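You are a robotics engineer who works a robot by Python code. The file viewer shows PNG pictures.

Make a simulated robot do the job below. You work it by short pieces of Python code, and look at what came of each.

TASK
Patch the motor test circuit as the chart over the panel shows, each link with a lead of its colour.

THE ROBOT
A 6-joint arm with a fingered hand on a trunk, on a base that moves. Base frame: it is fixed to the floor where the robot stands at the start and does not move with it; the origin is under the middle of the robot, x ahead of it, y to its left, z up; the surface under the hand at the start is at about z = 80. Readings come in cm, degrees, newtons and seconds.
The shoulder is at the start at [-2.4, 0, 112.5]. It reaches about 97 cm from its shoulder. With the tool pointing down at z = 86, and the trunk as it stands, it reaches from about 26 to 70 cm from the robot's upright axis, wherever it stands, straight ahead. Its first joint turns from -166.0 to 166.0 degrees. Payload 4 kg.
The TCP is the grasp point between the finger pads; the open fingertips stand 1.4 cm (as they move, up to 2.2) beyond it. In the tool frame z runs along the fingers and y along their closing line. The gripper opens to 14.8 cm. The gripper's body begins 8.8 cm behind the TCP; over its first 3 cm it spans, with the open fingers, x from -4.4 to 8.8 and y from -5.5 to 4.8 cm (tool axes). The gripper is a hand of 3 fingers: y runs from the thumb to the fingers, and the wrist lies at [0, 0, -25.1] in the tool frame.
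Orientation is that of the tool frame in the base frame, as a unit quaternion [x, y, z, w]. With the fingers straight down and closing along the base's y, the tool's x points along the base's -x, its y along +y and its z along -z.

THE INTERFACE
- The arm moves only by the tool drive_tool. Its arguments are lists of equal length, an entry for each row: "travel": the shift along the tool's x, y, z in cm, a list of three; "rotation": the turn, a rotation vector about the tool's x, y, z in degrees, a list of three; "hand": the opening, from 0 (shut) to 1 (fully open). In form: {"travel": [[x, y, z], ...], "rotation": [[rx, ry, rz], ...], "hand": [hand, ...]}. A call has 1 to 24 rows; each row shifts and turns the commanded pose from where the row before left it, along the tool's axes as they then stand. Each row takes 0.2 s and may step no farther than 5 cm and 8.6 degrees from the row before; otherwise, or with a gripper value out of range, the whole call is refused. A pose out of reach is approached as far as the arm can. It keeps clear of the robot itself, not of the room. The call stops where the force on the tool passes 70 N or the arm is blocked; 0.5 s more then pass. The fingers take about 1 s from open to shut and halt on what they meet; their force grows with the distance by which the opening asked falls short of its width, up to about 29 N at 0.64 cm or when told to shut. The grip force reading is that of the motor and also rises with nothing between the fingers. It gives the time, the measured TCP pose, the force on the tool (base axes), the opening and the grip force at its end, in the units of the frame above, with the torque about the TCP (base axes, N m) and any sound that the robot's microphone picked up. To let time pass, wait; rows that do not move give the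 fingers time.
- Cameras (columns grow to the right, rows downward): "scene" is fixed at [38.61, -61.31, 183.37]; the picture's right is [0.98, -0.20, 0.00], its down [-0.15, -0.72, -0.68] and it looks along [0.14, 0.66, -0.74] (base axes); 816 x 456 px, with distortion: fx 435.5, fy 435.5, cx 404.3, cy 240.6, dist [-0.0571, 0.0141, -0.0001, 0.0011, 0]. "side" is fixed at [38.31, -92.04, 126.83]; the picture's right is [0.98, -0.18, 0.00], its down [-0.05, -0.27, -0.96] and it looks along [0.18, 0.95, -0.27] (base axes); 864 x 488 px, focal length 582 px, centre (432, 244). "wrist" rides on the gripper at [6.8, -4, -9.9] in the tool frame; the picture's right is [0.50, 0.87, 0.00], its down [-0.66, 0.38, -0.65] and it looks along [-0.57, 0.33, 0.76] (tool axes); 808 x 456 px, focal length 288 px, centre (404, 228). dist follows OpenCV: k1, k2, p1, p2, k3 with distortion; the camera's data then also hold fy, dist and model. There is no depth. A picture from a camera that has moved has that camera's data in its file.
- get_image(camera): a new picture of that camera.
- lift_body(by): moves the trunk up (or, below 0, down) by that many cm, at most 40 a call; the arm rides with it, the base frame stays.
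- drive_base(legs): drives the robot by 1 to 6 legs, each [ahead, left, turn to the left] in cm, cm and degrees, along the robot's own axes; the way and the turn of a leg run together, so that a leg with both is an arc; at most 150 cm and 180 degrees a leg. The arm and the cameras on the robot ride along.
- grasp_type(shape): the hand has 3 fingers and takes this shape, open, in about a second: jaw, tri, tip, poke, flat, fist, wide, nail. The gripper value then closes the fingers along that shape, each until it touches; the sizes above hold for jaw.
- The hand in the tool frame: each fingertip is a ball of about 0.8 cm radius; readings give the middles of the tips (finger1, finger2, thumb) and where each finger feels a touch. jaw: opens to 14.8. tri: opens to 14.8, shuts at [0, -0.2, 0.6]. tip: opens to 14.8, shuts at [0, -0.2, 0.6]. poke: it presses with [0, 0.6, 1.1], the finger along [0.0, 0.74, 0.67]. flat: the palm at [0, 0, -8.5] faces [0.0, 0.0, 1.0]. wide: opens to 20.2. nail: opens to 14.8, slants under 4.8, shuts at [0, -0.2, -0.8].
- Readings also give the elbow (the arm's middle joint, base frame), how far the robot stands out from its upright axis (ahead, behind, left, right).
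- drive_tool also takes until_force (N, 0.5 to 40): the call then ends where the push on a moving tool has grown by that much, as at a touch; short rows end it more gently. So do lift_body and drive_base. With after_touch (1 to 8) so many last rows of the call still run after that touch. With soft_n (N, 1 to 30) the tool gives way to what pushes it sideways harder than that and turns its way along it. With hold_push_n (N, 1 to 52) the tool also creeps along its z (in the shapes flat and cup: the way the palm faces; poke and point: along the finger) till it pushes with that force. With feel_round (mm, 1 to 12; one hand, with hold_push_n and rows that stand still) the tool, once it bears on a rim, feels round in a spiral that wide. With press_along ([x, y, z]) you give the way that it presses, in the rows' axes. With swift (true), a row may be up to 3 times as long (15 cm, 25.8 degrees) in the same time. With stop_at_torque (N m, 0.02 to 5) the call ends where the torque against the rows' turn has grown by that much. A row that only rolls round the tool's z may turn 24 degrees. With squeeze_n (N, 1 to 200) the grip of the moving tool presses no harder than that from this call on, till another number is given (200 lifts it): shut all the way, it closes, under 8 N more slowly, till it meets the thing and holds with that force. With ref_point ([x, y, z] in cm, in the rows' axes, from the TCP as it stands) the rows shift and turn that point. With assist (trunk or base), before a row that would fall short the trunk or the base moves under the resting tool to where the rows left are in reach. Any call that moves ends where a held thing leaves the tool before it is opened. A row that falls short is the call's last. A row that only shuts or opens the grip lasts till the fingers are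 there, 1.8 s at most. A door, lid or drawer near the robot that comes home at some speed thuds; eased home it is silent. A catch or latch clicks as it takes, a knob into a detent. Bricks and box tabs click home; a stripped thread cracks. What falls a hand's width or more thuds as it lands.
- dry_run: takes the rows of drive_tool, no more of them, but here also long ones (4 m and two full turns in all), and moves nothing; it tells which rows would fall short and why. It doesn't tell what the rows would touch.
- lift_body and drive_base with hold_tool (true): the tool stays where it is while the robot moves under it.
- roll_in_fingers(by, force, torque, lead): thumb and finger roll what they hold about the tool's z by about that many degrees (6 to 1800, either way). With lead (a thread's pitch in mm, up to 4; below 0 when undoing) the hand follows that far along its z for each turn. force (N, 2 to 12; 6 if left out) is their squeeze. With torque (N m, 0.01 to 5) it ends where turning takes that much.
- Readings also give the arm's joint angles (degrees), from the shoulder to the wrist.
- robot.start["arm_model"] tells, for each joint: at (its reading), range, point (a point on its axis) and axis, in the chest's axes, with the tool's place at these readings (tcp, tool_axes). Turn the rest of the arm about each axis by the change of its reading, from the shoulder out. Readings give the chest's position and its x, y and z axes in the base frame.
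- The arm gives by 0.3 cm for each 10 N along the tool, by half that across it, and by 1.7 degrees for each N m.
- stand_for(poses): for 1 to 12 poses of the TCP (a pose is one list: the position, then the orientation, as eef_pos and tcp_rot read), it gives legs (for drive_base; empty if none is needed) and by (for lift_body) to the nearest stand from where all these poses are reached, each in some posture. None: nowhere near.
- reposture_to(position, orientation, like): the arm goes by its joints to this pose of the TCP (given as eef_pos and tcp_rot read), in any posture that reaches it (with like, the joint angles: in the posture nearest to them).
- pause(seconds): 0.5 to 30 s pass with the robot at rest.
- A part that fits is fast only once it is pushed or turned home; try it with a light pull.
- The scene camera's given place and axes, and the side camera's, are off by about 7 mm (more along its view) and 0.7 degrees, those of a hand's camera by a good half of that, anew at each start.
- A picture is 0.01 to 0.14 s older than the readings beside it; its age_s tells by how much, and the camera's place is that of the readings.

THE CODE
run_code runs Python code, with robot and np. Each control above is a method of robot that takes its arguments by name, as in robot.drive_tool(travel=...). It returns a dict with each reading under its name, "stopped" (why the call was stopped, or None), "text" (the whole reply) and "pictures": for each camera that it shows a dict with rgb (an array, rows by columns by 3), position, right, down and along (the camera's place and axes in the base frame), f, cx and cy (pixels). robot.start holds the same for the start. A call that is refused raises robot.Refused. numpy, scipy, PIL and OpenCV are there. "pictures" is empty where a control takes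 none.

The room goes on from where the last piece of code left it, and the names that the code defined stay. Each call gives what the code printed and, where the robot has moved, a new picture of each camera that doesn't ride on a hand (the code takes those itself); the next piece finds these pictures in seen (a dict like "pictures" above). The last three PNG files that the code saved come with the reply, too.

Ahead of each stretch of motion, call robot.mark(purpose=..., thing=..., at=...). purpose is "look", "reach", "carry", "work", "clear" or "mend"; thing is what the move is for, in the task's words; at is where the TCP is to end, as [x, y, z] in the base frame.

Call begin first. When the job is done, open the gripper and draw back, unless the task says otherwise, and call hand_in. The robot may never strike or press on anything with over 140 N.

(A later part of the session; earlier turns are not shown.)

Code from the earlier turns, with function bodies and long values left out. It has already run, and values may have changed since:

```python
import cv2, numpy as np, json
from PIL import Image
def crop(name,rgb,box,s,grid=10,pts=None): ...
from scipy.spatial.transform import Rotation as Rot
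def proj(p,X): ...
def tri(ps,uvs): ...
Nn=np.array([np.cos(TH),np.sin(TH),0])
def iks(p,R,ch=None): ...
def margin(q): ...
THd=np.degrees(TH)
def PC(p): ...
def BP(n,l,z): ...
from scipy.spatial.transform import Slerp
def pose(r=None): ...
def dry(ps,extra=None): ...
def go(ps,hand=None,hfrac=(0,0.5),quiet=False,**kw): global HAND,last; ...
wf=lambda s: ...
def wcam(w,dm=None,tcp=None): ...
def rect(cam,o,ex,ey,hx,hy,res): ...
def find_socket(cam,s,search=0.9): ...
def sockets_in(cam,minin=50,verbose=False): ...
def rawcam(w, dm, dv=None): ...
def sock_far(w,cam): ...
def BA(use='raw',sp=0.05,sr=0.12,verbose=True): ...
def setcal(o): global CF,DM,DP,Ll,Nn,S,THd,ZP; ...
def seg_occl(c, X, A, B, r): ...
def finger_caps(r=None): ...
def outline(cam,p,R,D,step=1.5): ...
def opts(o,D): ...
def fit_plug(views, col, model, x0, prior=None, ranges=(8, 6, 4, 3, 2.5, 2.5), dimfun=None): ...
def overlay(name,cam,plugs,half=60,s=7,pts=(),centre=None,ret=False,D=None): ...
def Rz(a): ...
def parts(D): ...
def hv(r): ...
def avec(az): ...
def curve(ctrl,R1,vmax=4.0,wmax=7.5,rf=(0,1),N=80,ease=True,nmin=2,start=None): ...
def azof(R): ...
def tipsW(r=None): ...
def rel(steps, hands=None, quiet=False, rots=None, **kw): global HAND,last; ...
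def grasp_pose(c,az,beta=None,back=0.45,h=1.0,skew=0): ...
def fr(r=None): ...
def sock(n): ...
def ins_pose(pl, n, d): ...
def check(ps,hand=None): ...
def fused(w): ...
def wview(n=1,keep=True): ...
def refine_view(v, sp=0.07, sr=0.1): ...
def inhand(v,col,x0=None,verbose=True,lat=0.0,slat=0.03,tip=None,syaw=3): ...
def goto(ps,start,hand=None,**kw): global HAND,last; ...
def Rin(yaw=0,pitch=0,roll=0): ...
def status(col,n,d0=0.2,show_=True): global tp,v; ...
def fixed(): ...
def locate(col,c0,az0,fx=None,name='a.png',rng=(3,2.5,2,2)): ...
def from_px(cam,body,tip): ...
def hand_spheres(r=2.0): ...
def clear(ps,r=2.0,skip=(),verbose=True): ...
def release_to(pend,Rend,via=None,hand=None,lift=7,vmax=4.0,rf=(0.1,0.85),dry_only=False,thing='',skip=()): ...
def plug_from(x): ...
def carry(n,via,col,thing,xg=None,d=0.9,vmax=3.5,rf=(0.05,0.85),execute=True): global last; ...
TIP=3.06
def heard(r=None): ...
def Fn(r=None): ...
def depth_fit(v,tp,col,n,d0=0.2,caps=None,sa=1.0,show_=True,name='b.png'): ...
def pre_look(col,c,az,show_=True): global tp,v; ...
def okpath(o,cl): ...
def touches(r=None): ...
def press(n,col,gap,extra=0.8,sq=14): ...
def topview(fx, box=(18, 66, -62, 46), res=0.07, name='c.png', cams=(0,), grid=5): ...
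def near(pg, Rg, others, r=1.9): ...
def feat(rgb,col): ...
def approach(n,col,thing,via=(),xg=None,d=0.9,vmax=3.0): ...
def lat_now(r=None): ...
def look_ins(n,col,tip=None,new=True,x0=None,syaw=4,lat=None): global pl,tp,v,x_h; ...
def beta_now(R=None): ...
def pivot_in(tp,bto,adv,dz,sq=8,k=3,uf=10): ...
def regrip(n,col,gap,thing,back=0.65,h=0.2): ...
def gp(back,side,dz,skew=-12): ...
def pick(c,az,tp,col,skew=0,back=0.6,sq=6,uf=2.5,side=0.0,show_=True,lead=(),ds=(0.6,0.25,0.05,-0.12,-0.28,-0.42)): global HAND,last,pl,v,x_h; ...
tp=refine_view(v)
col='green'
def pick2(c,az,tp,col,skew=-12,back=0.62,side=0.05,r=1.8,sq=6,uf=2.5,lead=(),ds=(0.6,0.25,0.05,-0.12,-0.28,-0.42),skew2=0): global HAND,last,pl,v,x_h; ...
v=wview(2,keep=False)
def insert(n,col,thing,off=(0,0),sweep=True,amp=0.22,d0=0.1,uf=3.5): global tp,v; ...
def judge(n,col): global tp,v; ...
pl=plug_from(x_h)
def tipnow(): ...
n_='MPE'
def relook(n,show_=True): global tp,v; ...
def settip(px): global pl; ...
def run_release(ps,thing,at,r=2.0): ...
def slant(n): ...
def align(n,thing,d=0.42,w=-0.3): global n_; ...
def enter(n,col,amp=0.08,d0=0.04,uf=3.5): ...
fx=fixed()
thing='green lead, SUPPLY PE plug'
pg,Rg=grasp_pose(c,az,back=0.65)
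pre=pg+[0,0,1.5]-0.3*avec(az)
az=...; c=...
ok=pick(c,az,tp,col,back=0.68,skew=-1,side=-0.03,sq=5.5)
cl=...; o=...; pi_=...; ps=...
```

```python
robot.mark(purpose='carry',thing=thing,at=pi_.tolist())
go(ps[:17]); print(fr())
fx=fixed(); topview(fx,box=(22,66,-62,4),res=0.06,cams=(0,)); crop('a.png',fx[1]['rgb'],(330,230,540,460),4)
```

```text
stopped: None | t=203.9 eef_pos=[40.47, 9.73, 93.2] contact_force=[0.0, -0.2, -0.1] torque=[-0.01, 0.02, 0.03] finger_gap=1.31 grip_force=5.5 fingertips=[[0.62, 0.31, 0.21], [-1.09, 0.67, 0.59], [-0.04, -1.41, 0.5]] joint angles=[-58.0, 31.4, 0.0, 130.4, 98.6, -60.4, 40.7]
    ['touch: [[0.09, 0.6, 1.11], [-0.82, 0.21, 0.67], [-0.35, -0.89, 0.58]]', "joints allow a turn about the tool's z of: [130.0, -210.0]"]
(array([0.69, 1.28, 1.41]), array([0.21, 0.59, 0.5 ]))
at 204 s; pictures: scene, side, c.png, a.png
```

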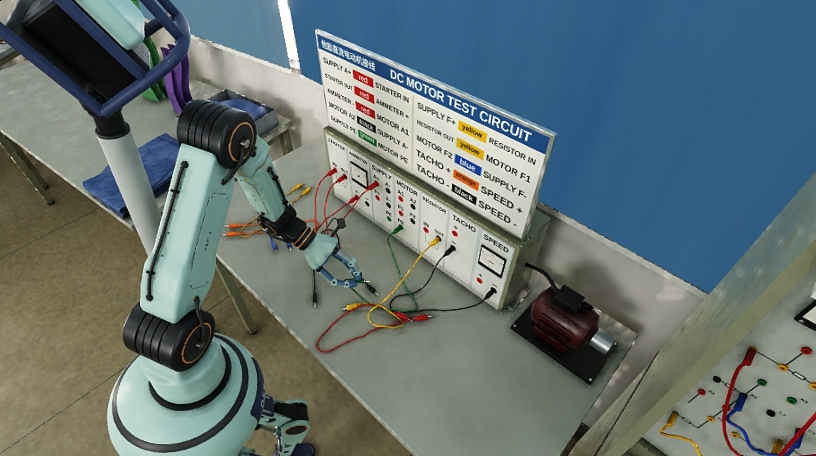

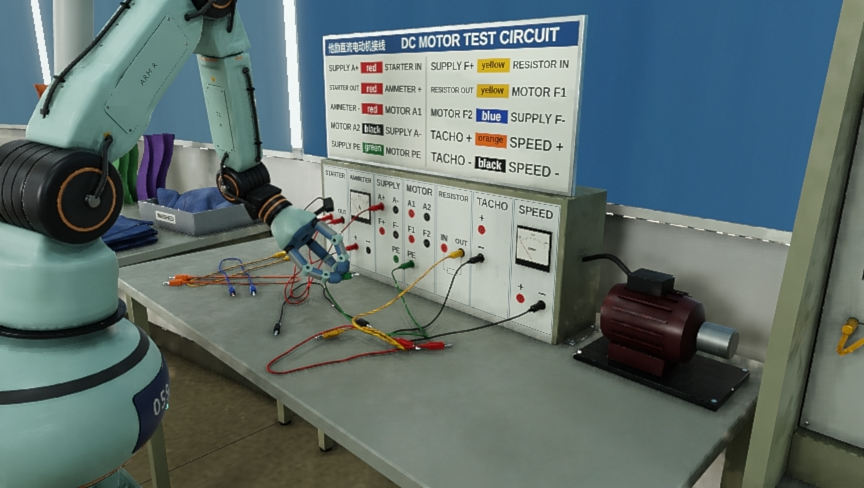

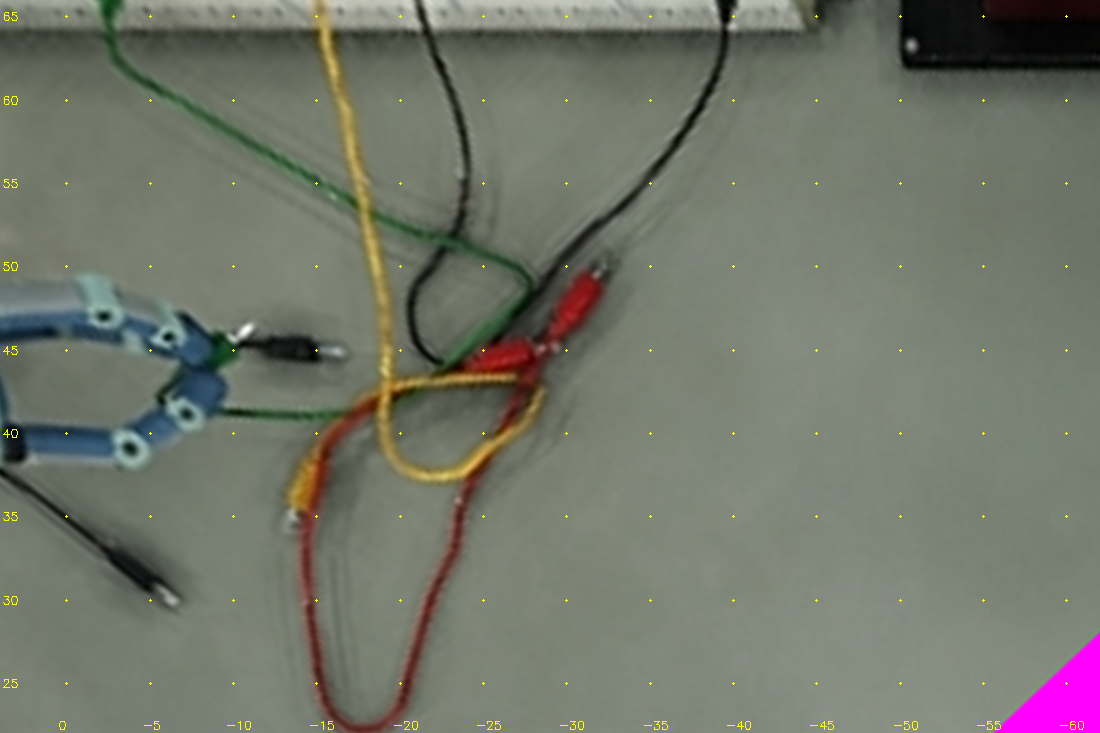

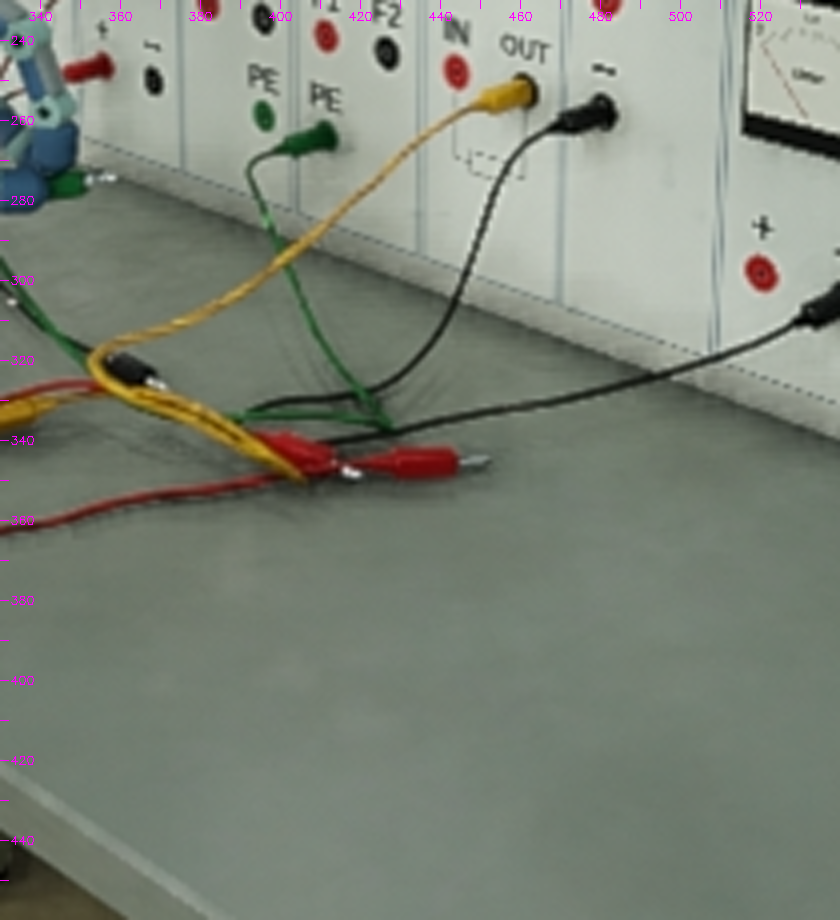

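```python
v=wview(2,keep=False); Image.fromarray(cv2.resize(v['rgb'],None,fx=1.5,fy=1.5,interpolation=cv2.INTER_CUBIC)).save('b.png')
crop('a.png',fx[1]['rgb'],(260,270,460,385),6); crop('c.png',fx[0]['rgb'],(305,265,445,360),8)
```

```text
at 208 s; pictures: b.png, a.png, c.png
```

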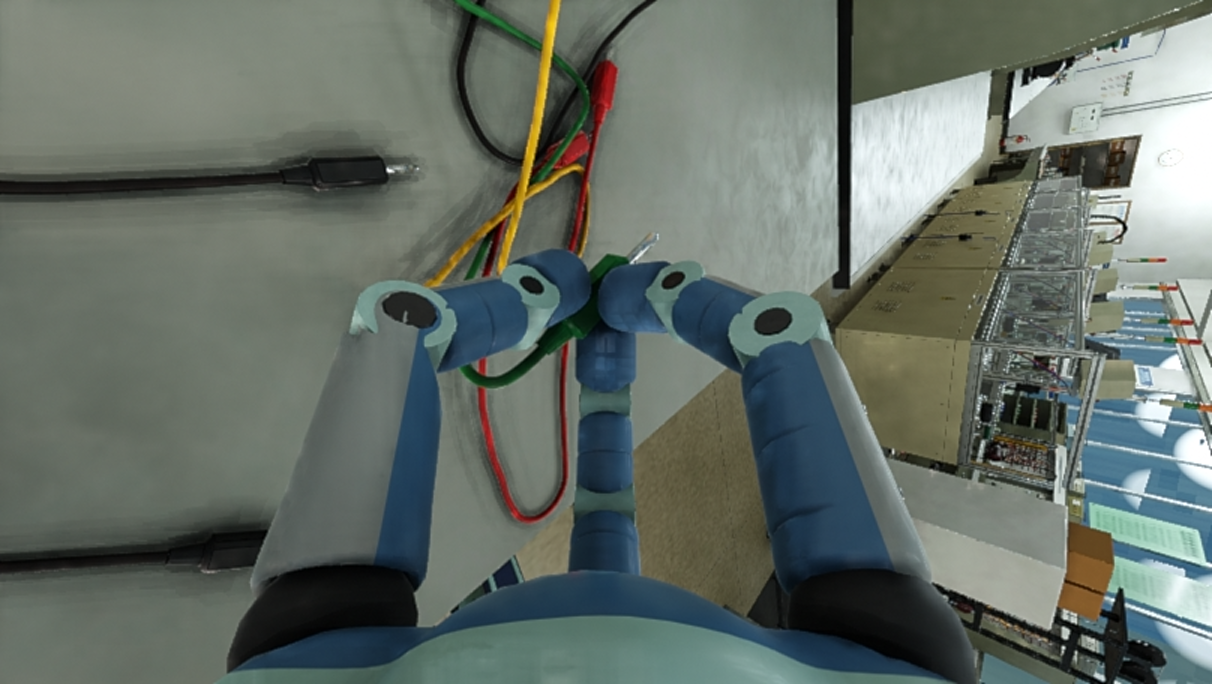

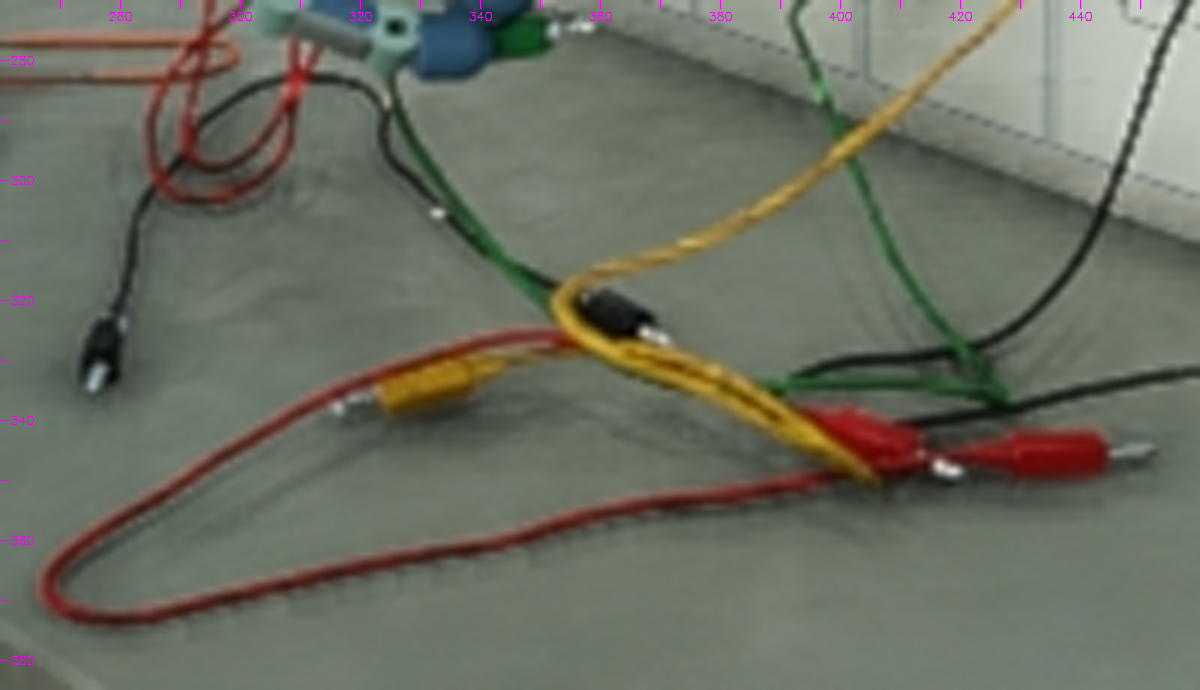

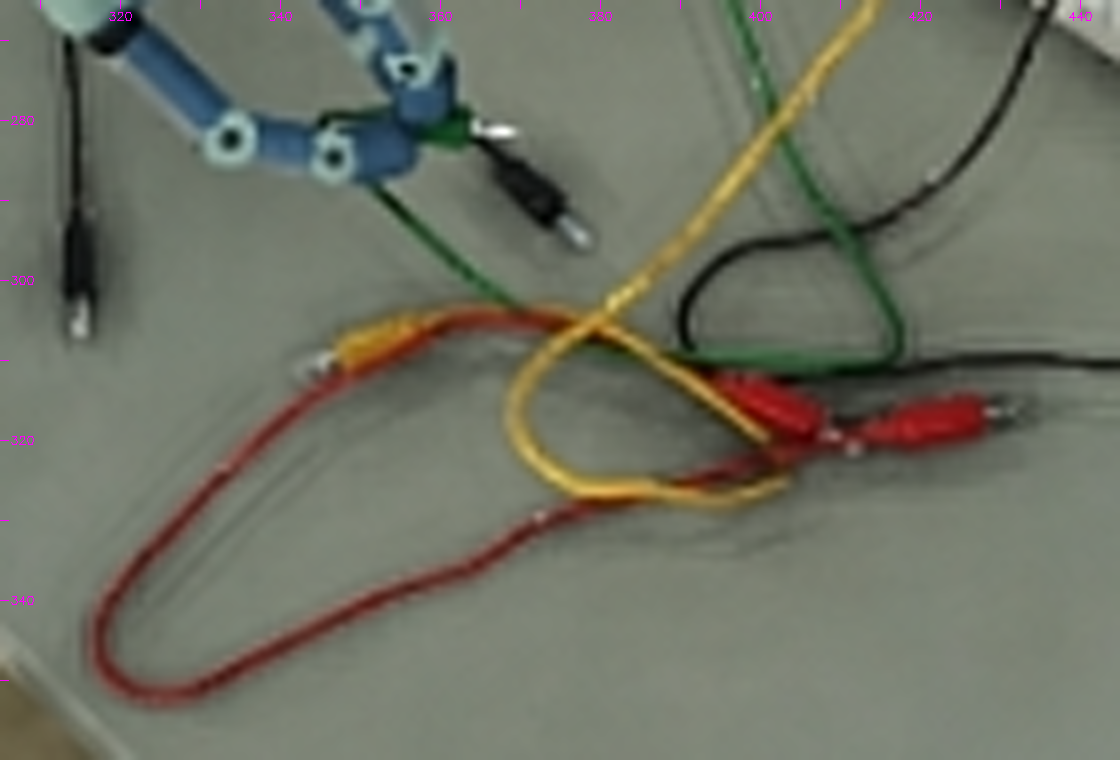

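```python
x_,pl_,cam=inhand(v,col,[0.8,0,-0.1,0,-12,0])
if approach('SPE',col,thing,via=[BP(45,-4,93)],xg=[x_[0],0,x_[2],1,max(x_[4],-10),0]):
    x_h=x_; look_ins('SPE',col)
fx=fixed(); topview(fx,box=(20,66,-45,14),res=0.06,cams=(0,))
```

```text
in hand [  0.91   0.01  -0.14   0.79 -17.92  -0.75] {'n': 31, 'of': 31, 'inl': 31, 'mad': 0.11}
rows 11 end [-47.  40. 113.  29. -29.  39.] max err 0.01 min margin 17.0 min|j6| 29.0 max step 12.0
clearance {'panel': 2.5, 'table': 6.3, 'plugs': 2.2} {'panel': (10, np.int64(0)), 'table': (10, np.int64(20)), 'plugs': (10, ('MPE', 12))}
stopped: None | t=210.2 eef_pos=[50.23, 32.73, 88.15] contact_force=[0.1, -0.2, -1.1] torque=[0.06, -0.03, 0.01] finger_gap=1.31 grip_force=5.2 fingertips=[[0.62, 0.31, 0.21], [-1.09, 0.67, 0.59], [-0.04, -1.41, 0.5]] joint angles=[-47.2, 40.3, 0.0, 113.3, 28.9, -29.1, 39.2]
    ['touch: [-, [-0.79, 0.19, 0.64], [-0.3, -0.87, 0.5]]', "joints allow a turn about the tool's z of: [130.0, -210.0]"]
(array([0.69, 1.28, 1.41]), array([0.21, 0.59, 0.5 ]))
['F-', 'SPE', 'A1', 'A2', 'F2', 'T+']
view shift [-0.06 -0.01  0.05  0.01  0.04  0.09] res px 0.39
lat 0.05 in hand [  0.82   0.09  -0.04   2.64 -17.71  -0.81] axis height at pinch -0.29 {'n': 31, 'of': 32, 'inl': 31, 'mad': 0.08}
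tip - socket (n,l,z) [-0.98  0.27  0.69] axis [0.99 0.03 0.14] tip px [437.02 153.93]
at 212 s; pictures: scene, side, b.png, c.png
```

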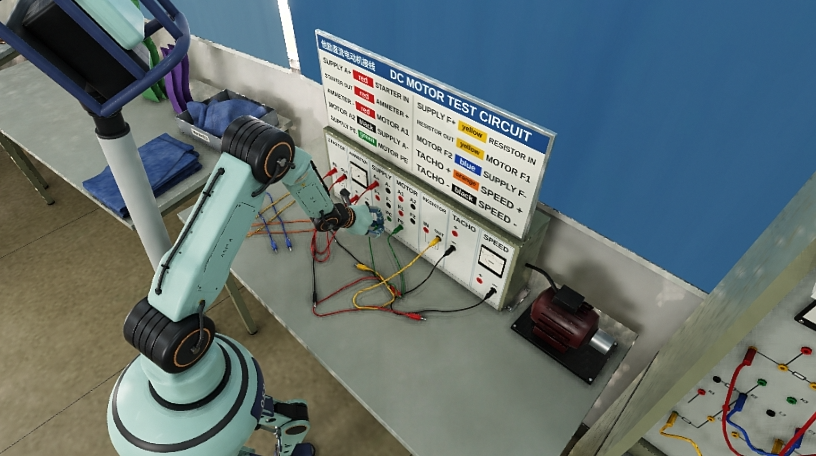

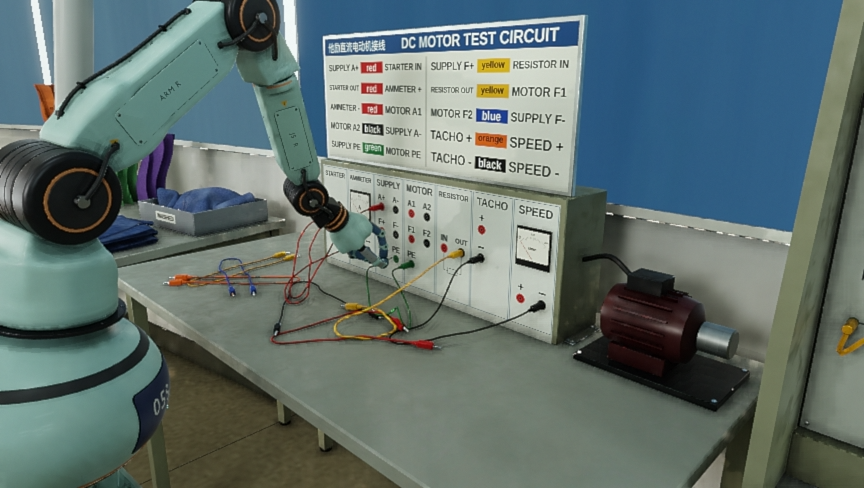

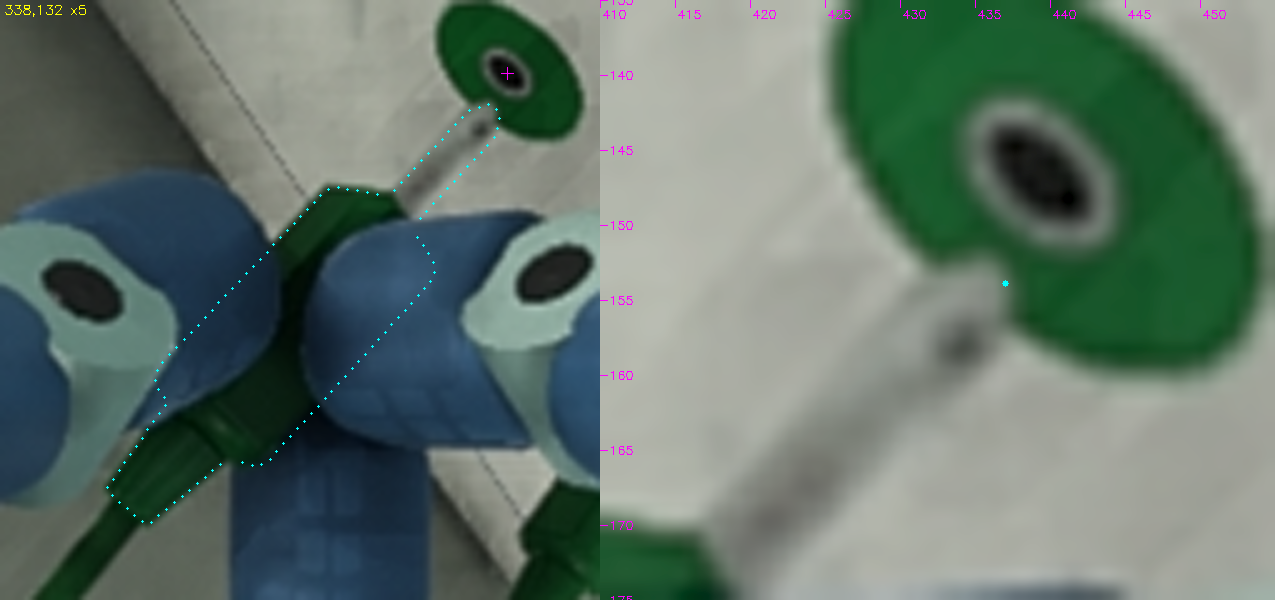

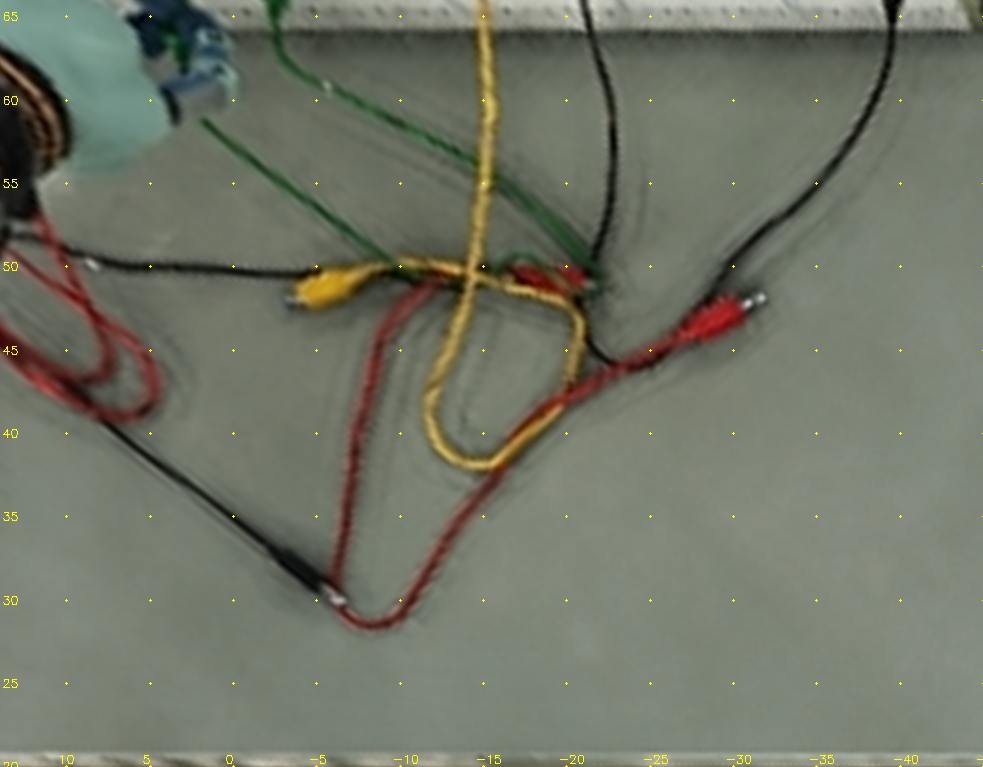

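```python
look_ins('SPE',col,tip=(436.4,153.0),new=False,x0=x_h)
pp=[ins_pose(pl,'SPE',d) for d in (0.4,-1.6)]; o=check(pp); cl=clear(pp,r=1.4)
if o[:,6].max()<0.1: align('SPE',thing)
```

```text
lat 0.05 in hand [  0.83   0.1   -0.06   3.56 -18.23  -5.38] axis height at pinch -0.33 {'n': 30, 'of': 32, 'inl': 30, 'mad': 0.11}
tip - socket (n,l,z) [-0.98  0.32  0.69] axis [0.99 0.04 0.15] tip px [436.6  153.23]
rows 2 end [-47.  42. 103.  63. -16.   7.] max err 0.01 min margin 40.0 min|j6| 16.0 max step 28.0
clearance {'panel': -0.3, 'table': 6.3, 'plugs': 0.5} {'panel': (1, np.int64(0)), 'table': (0, np.int64(20)), 'plugs': (1, ('A+', 35))}
stopped: None | t=213.4 eef_pos=[50.7, 33.06, 88.33] contact_force=[0.4, -0.4, -0.4] torque=[0.03, 0.02, -0.01] finger_gap=1.36 grip_force=5.2 fingertips=[[0.62, 0.31, 0.21], [-1.1, 0.55, 0.52], [-0.04, -1.5, 0.5]] joint angles=[-47.4, 39.7, 0.0, 106.9, 55.7, -17.6, 14.5]
    ['touch: [-, [-0.87, 0.07, 0.61], [-0.14, -0.9, 0.57]]', "joints allow a turn about the tool's z of: [160.0, -190.0]"]
view shift [-0.01  0.01  0.02  0.    0.03 -0.06] res px 0.15
tip by the old estimate [-0.39  0.14  0.28] px [436.6  153.23] hole px [438.82 150.23] target seen True
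at 213 s; pictures: scene, side, b.png
```

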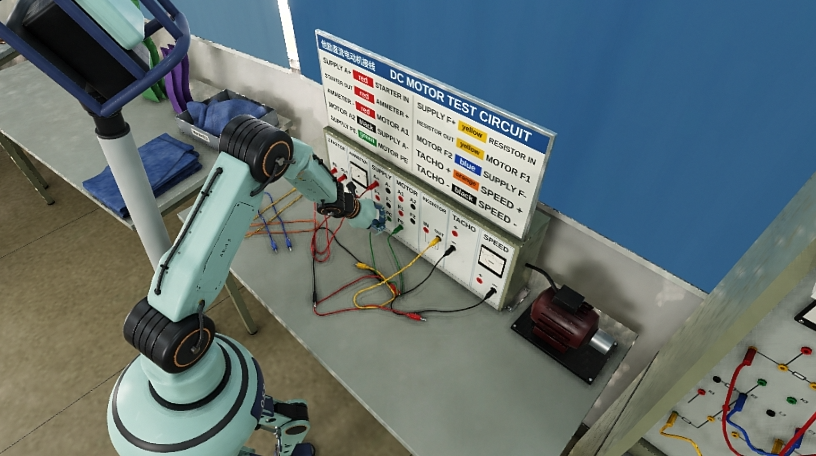

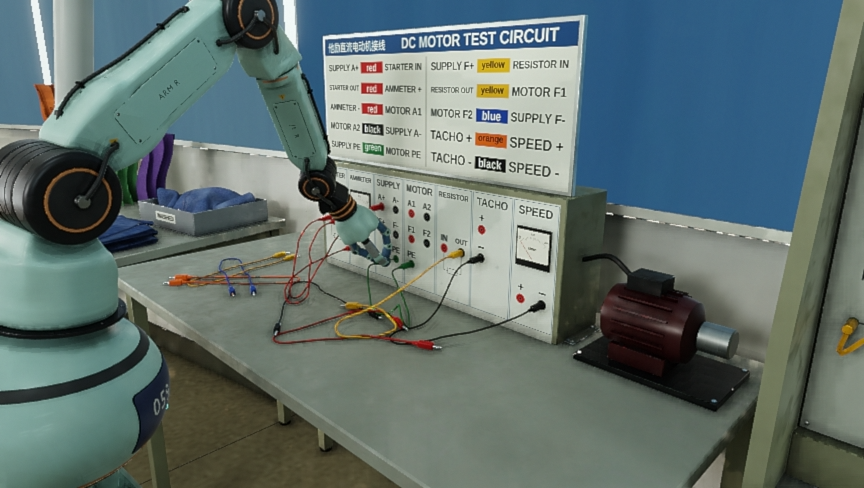

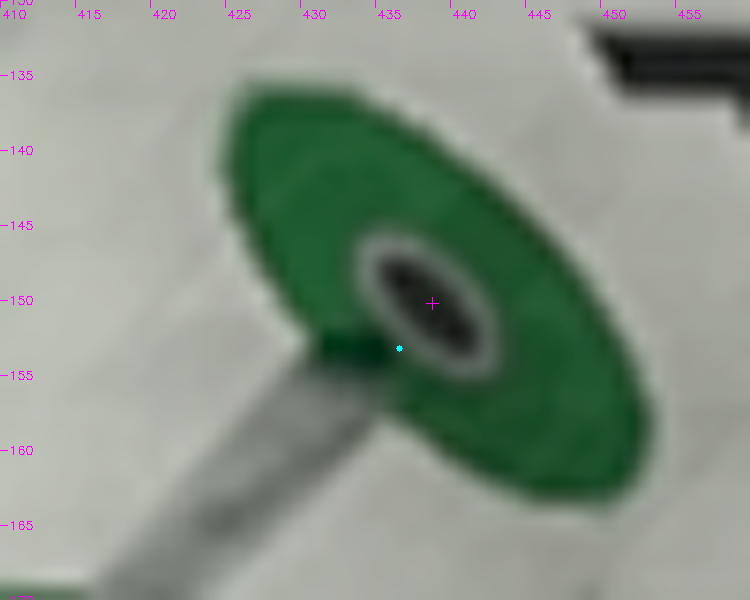

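```python
settip((435.9,152.4)); print(slant('SPE'),tipnow())
ok,x=enter('SPE',col,amp=0.06,d0=0.03)
```

```text
tip shift [ 0.01  0.05 -0.03]
(np.float64(0.4782330486882939), array([ 0.29, -0.43, -0.86])) [-0.38  0.19  0.25]
stopped: None | t=218.7 eef_pos=[51.58, 33.45, 88.06] contact_force=[-2.1, -1.5, 1.3] torque=[-0.05, 0.01, 0.0] finger_gap=1.36 grip_force=5.9 fingertips=[[0.62, 0.31, 0.21], [-1.1, 0.55, 0.52], [-0.04, -1.5, 0.5]] joint angles=[-46.9, 40.6, 0.0, 105.1, 57.3, -16.9, 12.4]
    ['touch: [-, [-0.94, 0.2, 0.44], [-0.14, -0.92, 0.52]]', "joints allow a turn about the tool's z of: [160.0, -180.0]"]
view shift [ 0.01 -0.03  0.05 -0.08 -0.08 -0.1 ] res px 0.39
tip by the old estimate [ 0.47 -0.02  0.05]
gap, yaw, pitch, roll, dl, dz [ 1.24  0.23  1.19 -6.27 -0.    0.01] {'n': 31, 'of': 34, 'inl': 30, 'mad': 0.14}
by the hole: centre [ 0.79  0.15 -0.08] axis at pinch (left,up) [ 0.1  -0.32] yaw,pitch [  3.6 -16.7] lat reading 0.1
entered [-2.58 -0.04  1.3 ]
at 219 s; pictures: scene, side, b.png
```

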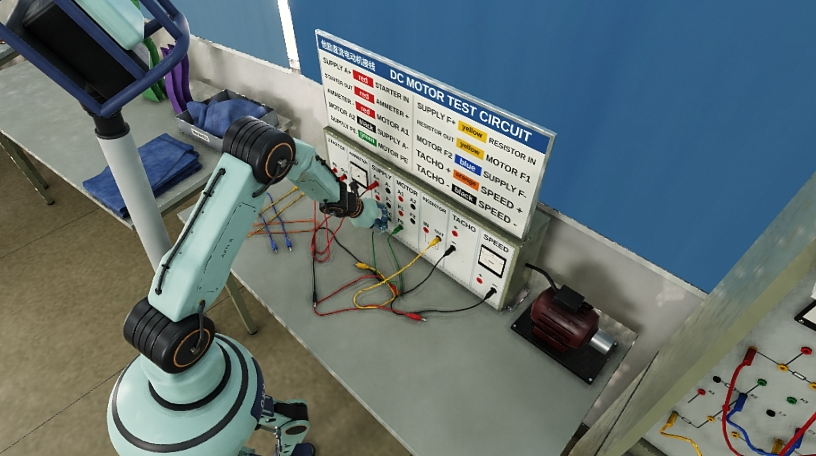

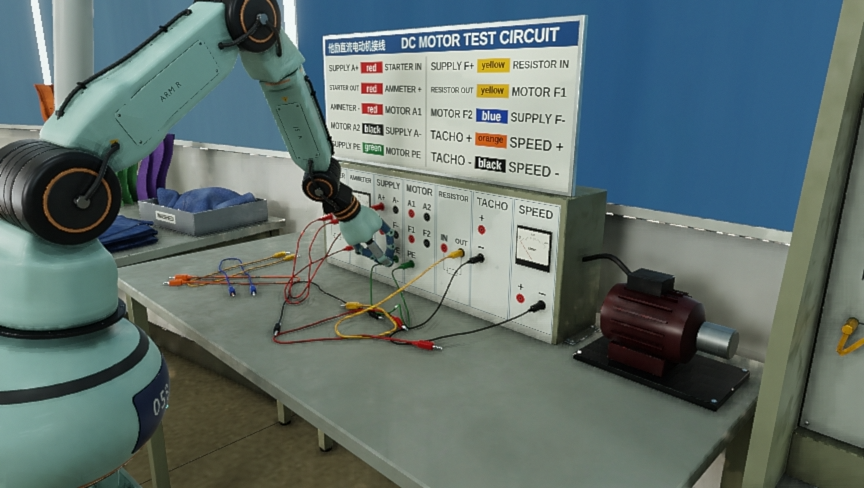

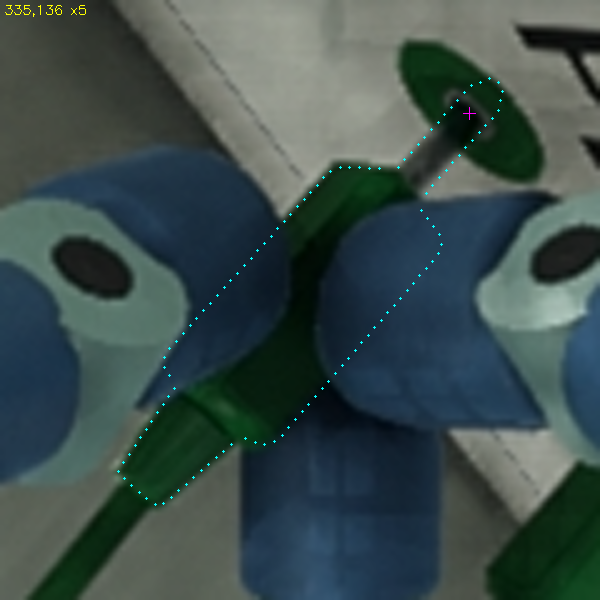

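```python
pivot_in(tp,39,0.45,-0.03,sq=8)
x=status(col,'SPE',0.8)
if abs(x[1])<5 and abs(x[2])<6 and 0.4<x[0]<1.15 and DF_INFO['inl']>=18: press('SPE',col,x[0])
```

```text
stopped: None | t=220.0 eef_pos=[51.8, 33.54, 88.09] contact_force=[-1.5, -1.1, -0.9] torque=[-0.02, 0.04, -0.01] finger_gap=1.37 grip_force=8.1 fingertips=[[0.32, 0.07, 0.0], [-1.08, 0.71, 0.49], [0.04, -1.39, 0.5]] joint angles=[-47.4, 42.8, 0.0, 111.0, 29.3, -33.2, 40.9]
    ['touch: [-, [-0.76, 0.18, 0.45], [-0.23, -0.91, 0.49]]', "joints allow a turn about the tool's z of: [130.0, -210.0]"]
beta 39.3
view shift [-0.07  0.02 -0.06  0.01 -0.01 -0.04] res px 0.06
TCP-socket [-2.93 -0.09  1.26] F(n,l,z) [-1.86 -0.06 -0.9 ] r [0.33 1.29 1.39]
gap, yaw, pitch, roll, dl, dz [ 0.86  0.25 -0.29  2.29 -0.01  0.03] {'n': 31, 'of': 38, 'inl': 30, 'mad': 0.18}
stopped: None | t=223.0 eef_pos=[52.43, 34.0, 88.29] contact_force=[-12.4, -10.0, 3.8] torque=[-0.07, 0.11, 0.02] finger_gap=1.22 grip_force=14.4 fingertips=[[0.0, -0.12, -0.1], [-0.98, 0.51, 0.46], [0.04, -1.39, 0.5]] joint angles=[-47.1, 43.4, 0.0, 108.7, 30.5, -31.3, 39.2]
    ['touch: [[-0.29, -0.28, 0.71], [-0.96, 0.06, 0.52], [-0.18, -0.98, 0.48]]', "joints allow a turn about the tool's z of: [130.0, -210.0]", 'heard: snap']
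push [-15.88  -1.21   3.8 ] snap True
pull [2.29 0.4  2.2 ] [] None
view shift [ 0.   -0.05  0.01  0.03  0.01 -0.02] res px 0.03
TCP-socket [-2.25 -0.06  1.37] F(n,l,z) [2.7  0.93 2.5 ] r [0.08 1.2  1.39]
gap, yaw, pitch, roll, dl, dz [ 0.11 -0.35 -0.29 -0.23 -0.01  0.01] {'n': 18, 'of': 28, 'inl': 18, 'mad': 0.15}
HOLDS
at 224 s; pictures: scene, side, b.png
```

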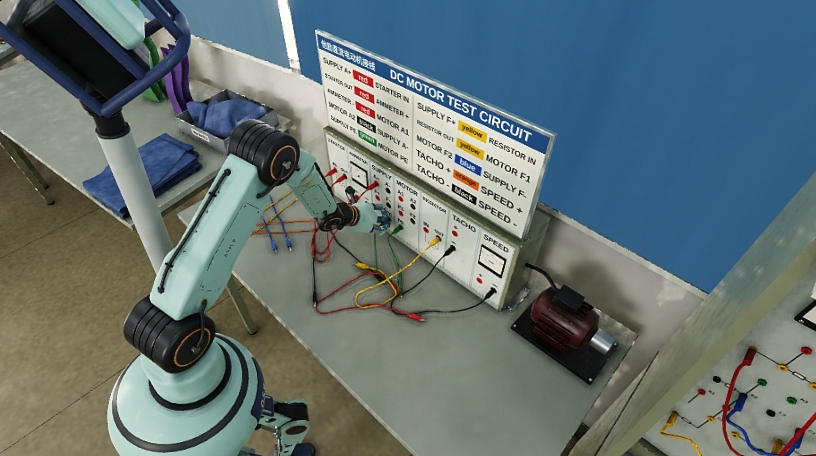

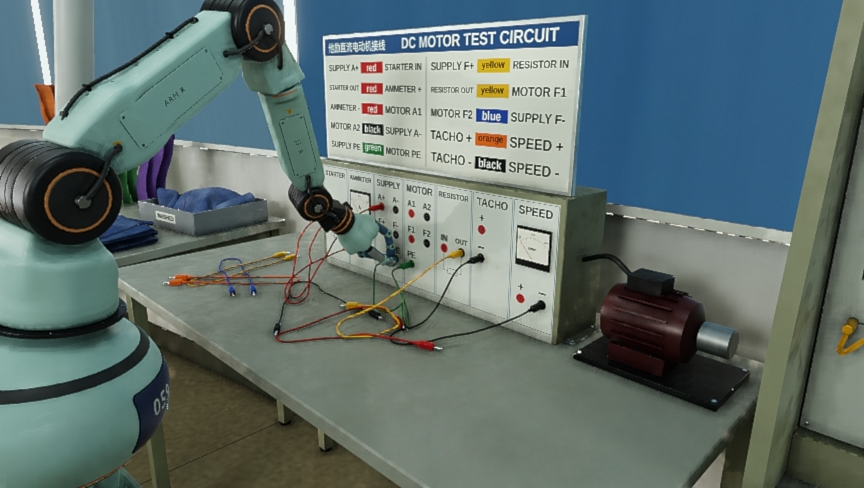

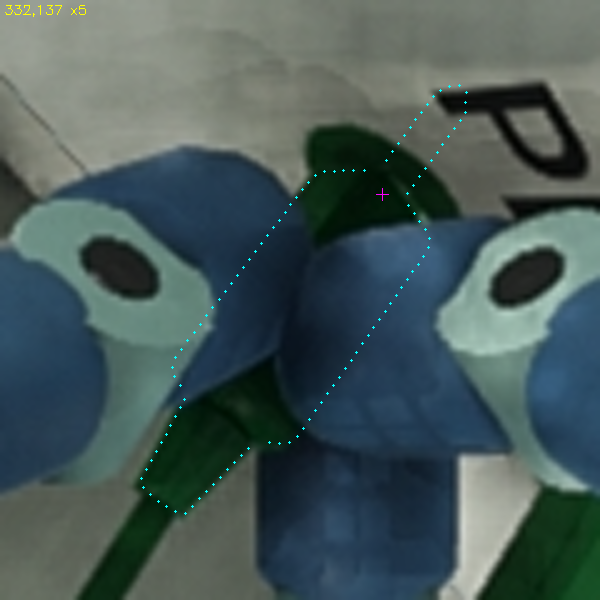

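```python
fx=fixed(); topview(fx,box=(24,64,-38,12),res=0.045,cams=(0,))
crop('a.png',fx[1]['rgb'],(265,255,455,360),7); crop('b.png',fx[0]['rgb'],(305,230,440,330),9)
```

```text
at 224 s; pictures: c.png, a.png, b.png
```

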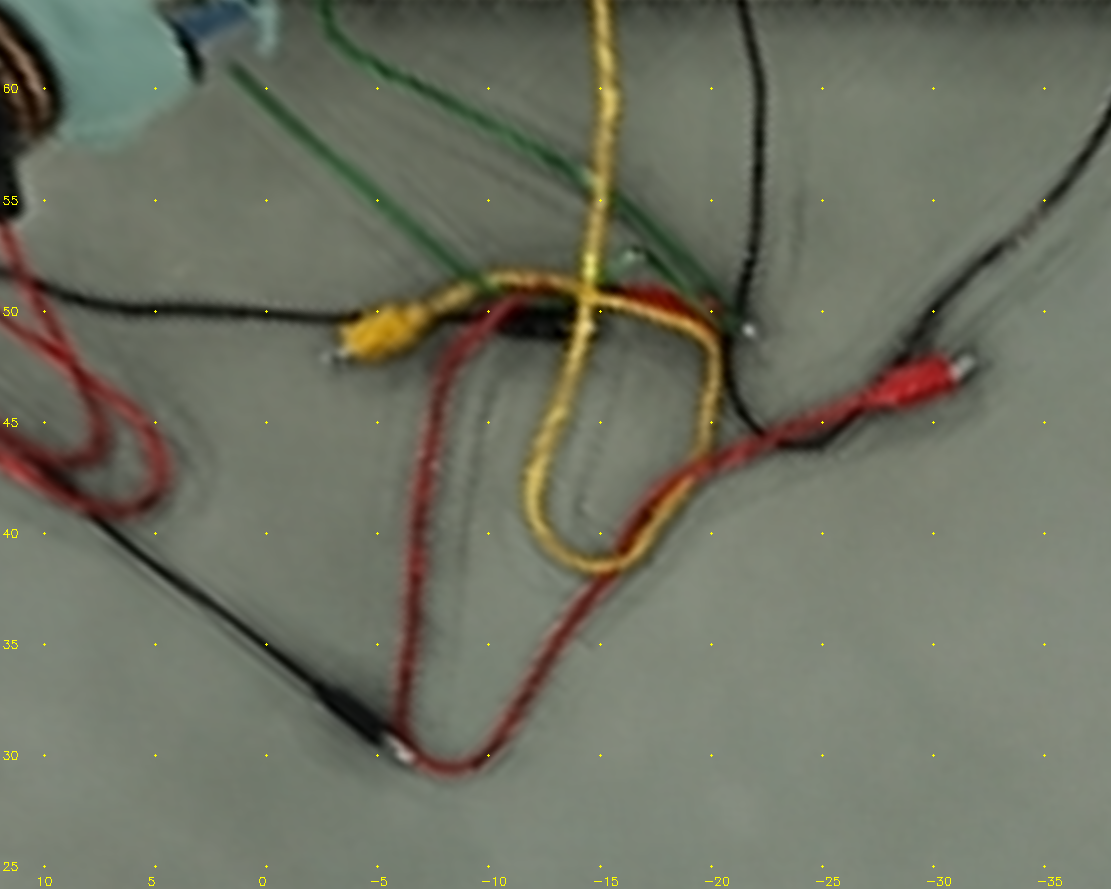

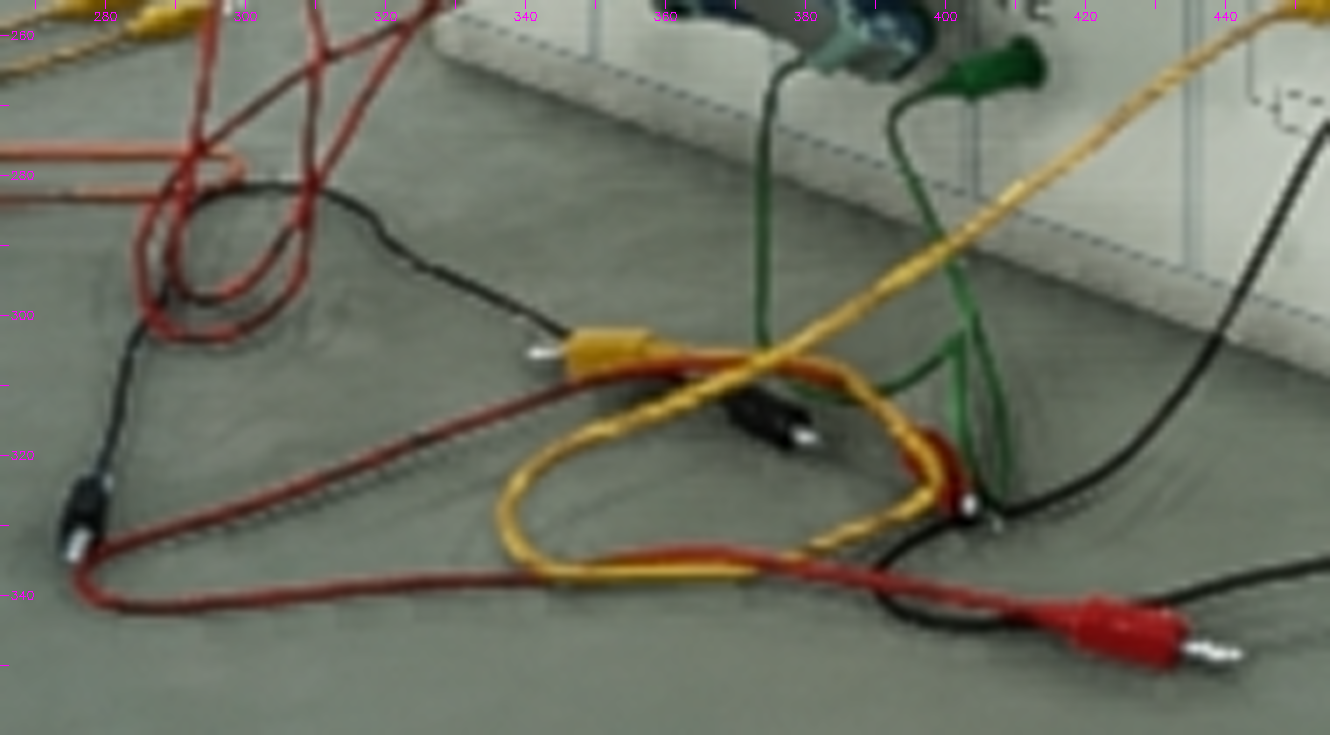

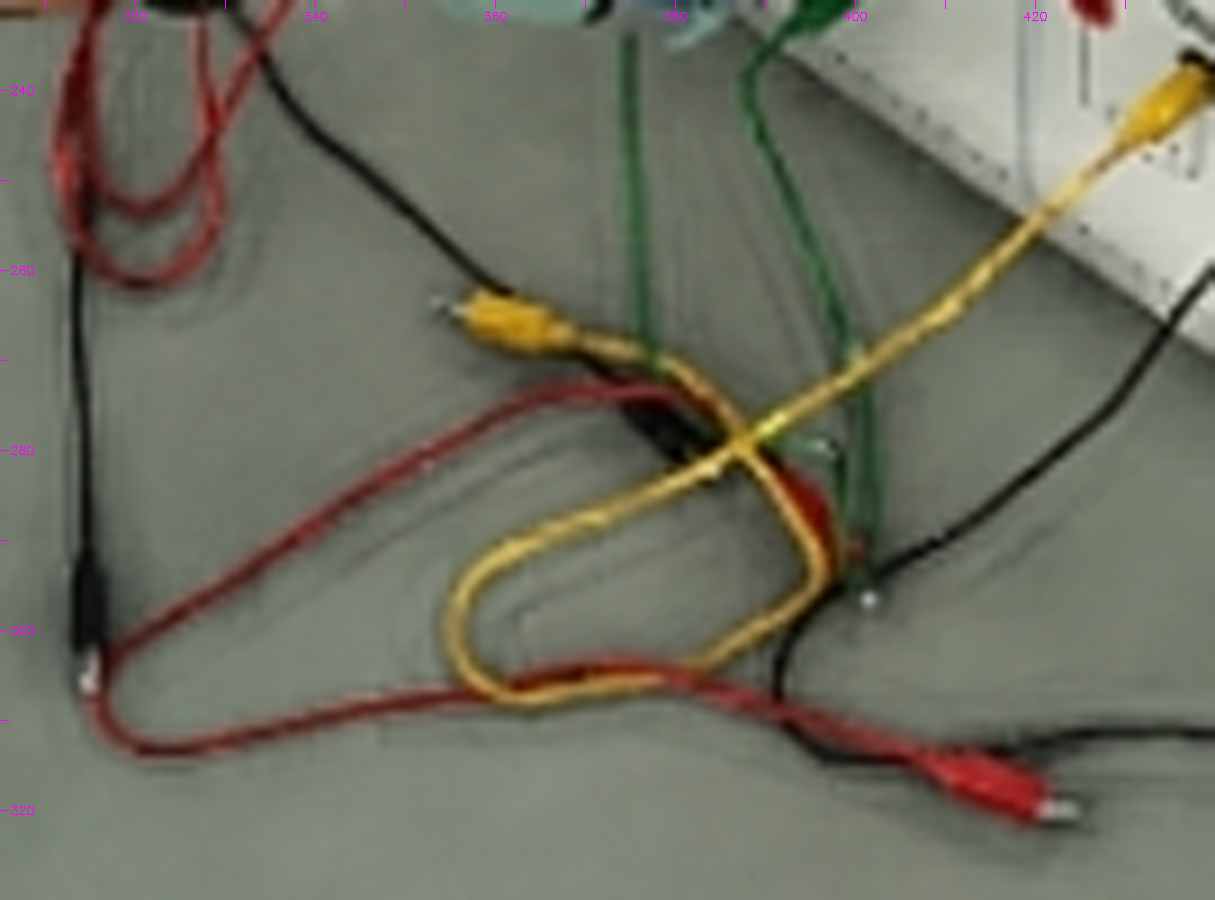

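```python
def T2(a,b):
    r=tri([fx[0],fx[1]],[a,b]); X=r[0] if isinstance(r,tuple) else r; return X
for nm,a,b in [('YRb body',(361.5,265.7),(351.5,305)),('YRb tip',(353,263.5),(340.5,305.2)),('RRb body',(415.5,317.3),(426.5,345.8)),('RRb tip',(424.5,320),(442,348.3)),('RRa body',(395,286.5),(398.5,321)),('RRa tip',(401.5,296.5),(403.3,327.5)),('K1b',(379,278),(374.5,314.5)),('K1a',(314.8,298),(277,327))]:
    try:
        X=T2(a,b); print(nm,PC(X).round(1),(proj(fx[0],X)[0]-a).round(1),(proj(fx[1],X)[0]-b).round(1))
    except Exception as e: print(e)
```

```text
YRb body [48.6 -5.4 81. ] [-0.3  0. ] [ 0.4 -0. ]
YRb tip [47.8 -2.5 80.4] [-0.  0.] [ 0. -0.]
RRb body [ 46.8 -29.3  80.4] [ 0.2 -0. ] [-0.4  0. ]
RRb tip [ 48.  -31.8  80.4] [ 0.9 -0.1] [-1.3  0.1]
RRa body [ 50.2 -18.1  80.8] [ 0.1 -0. ] [-0.2  0. ]
RRa tip [ 48.6 -21.8  81.2] [-1.1  0.1] [ 1.6 -0.1]
K1b [ 49.1 -12.4  80.9] [-0.4  0.1] [ 0.6 -0. ]
K1a [31.5 -4.5 81.1] [-0.1  0. ] [ 0.2 -0. ]
at 224 s; pictures: none, as the robot has not moved
```

```python
v=wview(2,keep=False); v['sock']=sockets_in(wcam(v),minin=50); tp=refine_view(v); Image.fromarray(cv2.resize(v['rgb'],None,fx=1.5,fy=1.5,interpolation=cv2.INTER_CUBIC)).save('b.png')
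col='yellow'
mdl=lambda x:(x[:3],Rz(x[3])@Rot.from_euler('YX',[x[4],x[5]],degrees=True).as_matrix())
x0=np.r_[BP(48.6,-5.4,80.9),THd+105,10,0]
x,info=fit_plug([(q,None) for q in fx],col,mdl,x0,prior=lambda x:(x-x0)/np.array([2,2,0.3,10,6,10]),ranges=(3,2.5,2,2)); print(PC(x[:3]),x[3]-THd,x[4:],info)
Image.fromarray(np.hstack([overlay('',q,[mdl(x)],half=24,s=10,ret=True) for q in fx])).save('a.png')
xY=x
for beta in (33,45,55,62):
    pg,Rg=grasp_pose(x[:3],x[3],beta=beta,back=0.65,h=1.3); print(beta,[(q.round(),round(margin(q))) for q in iks(pg,Rg)]); clear([(pg,Rg)])
```

```text
view shift [ 0.   -0.05  0.01  0.02  0.01 -0.02] res px 0.03
[48.76 -5.6  80.71] 103.93736851339426 [13.46  1.08] {'n': 30, 'of': 33, 'inl': 25, 'mad': 0.22}
33 [(array([ -19.,   62.,   77., -133.,  -76.,   91.]), 31), (array([-19.,  62.,  77.,  47.,  76., -89.]), 39)]
clearance {'panel': 3.9, 'table': 0.3, 'plugs': -0.3} {'panel': (0, np.int64(33)), 'table': (0, np.int64(10)), 'plugs': (0, ('T-', 33))}
45 [(array([ -22.,   55.,   85., -138.,  -64.,   95.]), 26), (array([-22.,  55.,  85.,  42.,  64., -85.]), 51)]
clearance {'panel': 4.7, 'table': 0.3, 'plugs': 3.1} {'panel': (0, np.int64(33)), 'table': (0, np.int64(10)), 'plugs': (0, ('R_OUT', 33))}
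55 [(array([ -26.,   50.,   90., -144.,  -54.,  100.]), 20), (array([-26.,  50.,  90.,  36.,  54., -80.]), 57)]
clearance {'panel': 5.6, 'table': 0.3, 'plugs': 5.5} {'panel': (0, np.int64(33)), 'table': (0, np.int64(10)), 'plugs': (0, ('MPE', 16))}
62 [(array([ -28.,   48.,   93., -149.,  -48.,  106.]), 15), (array([-28.,  48.,  93.,  31.,  48., -74.]), 54)]
clearance {'panel': 6.2, 'table': 0.4, 'plugs': 5.3} {'panel': (0, np.int64(33)), 'table': (0, np.int64(10)), 'plugs': (0, ('MPE', 16))}
at 224 s; pictures: b.png, a.png
```

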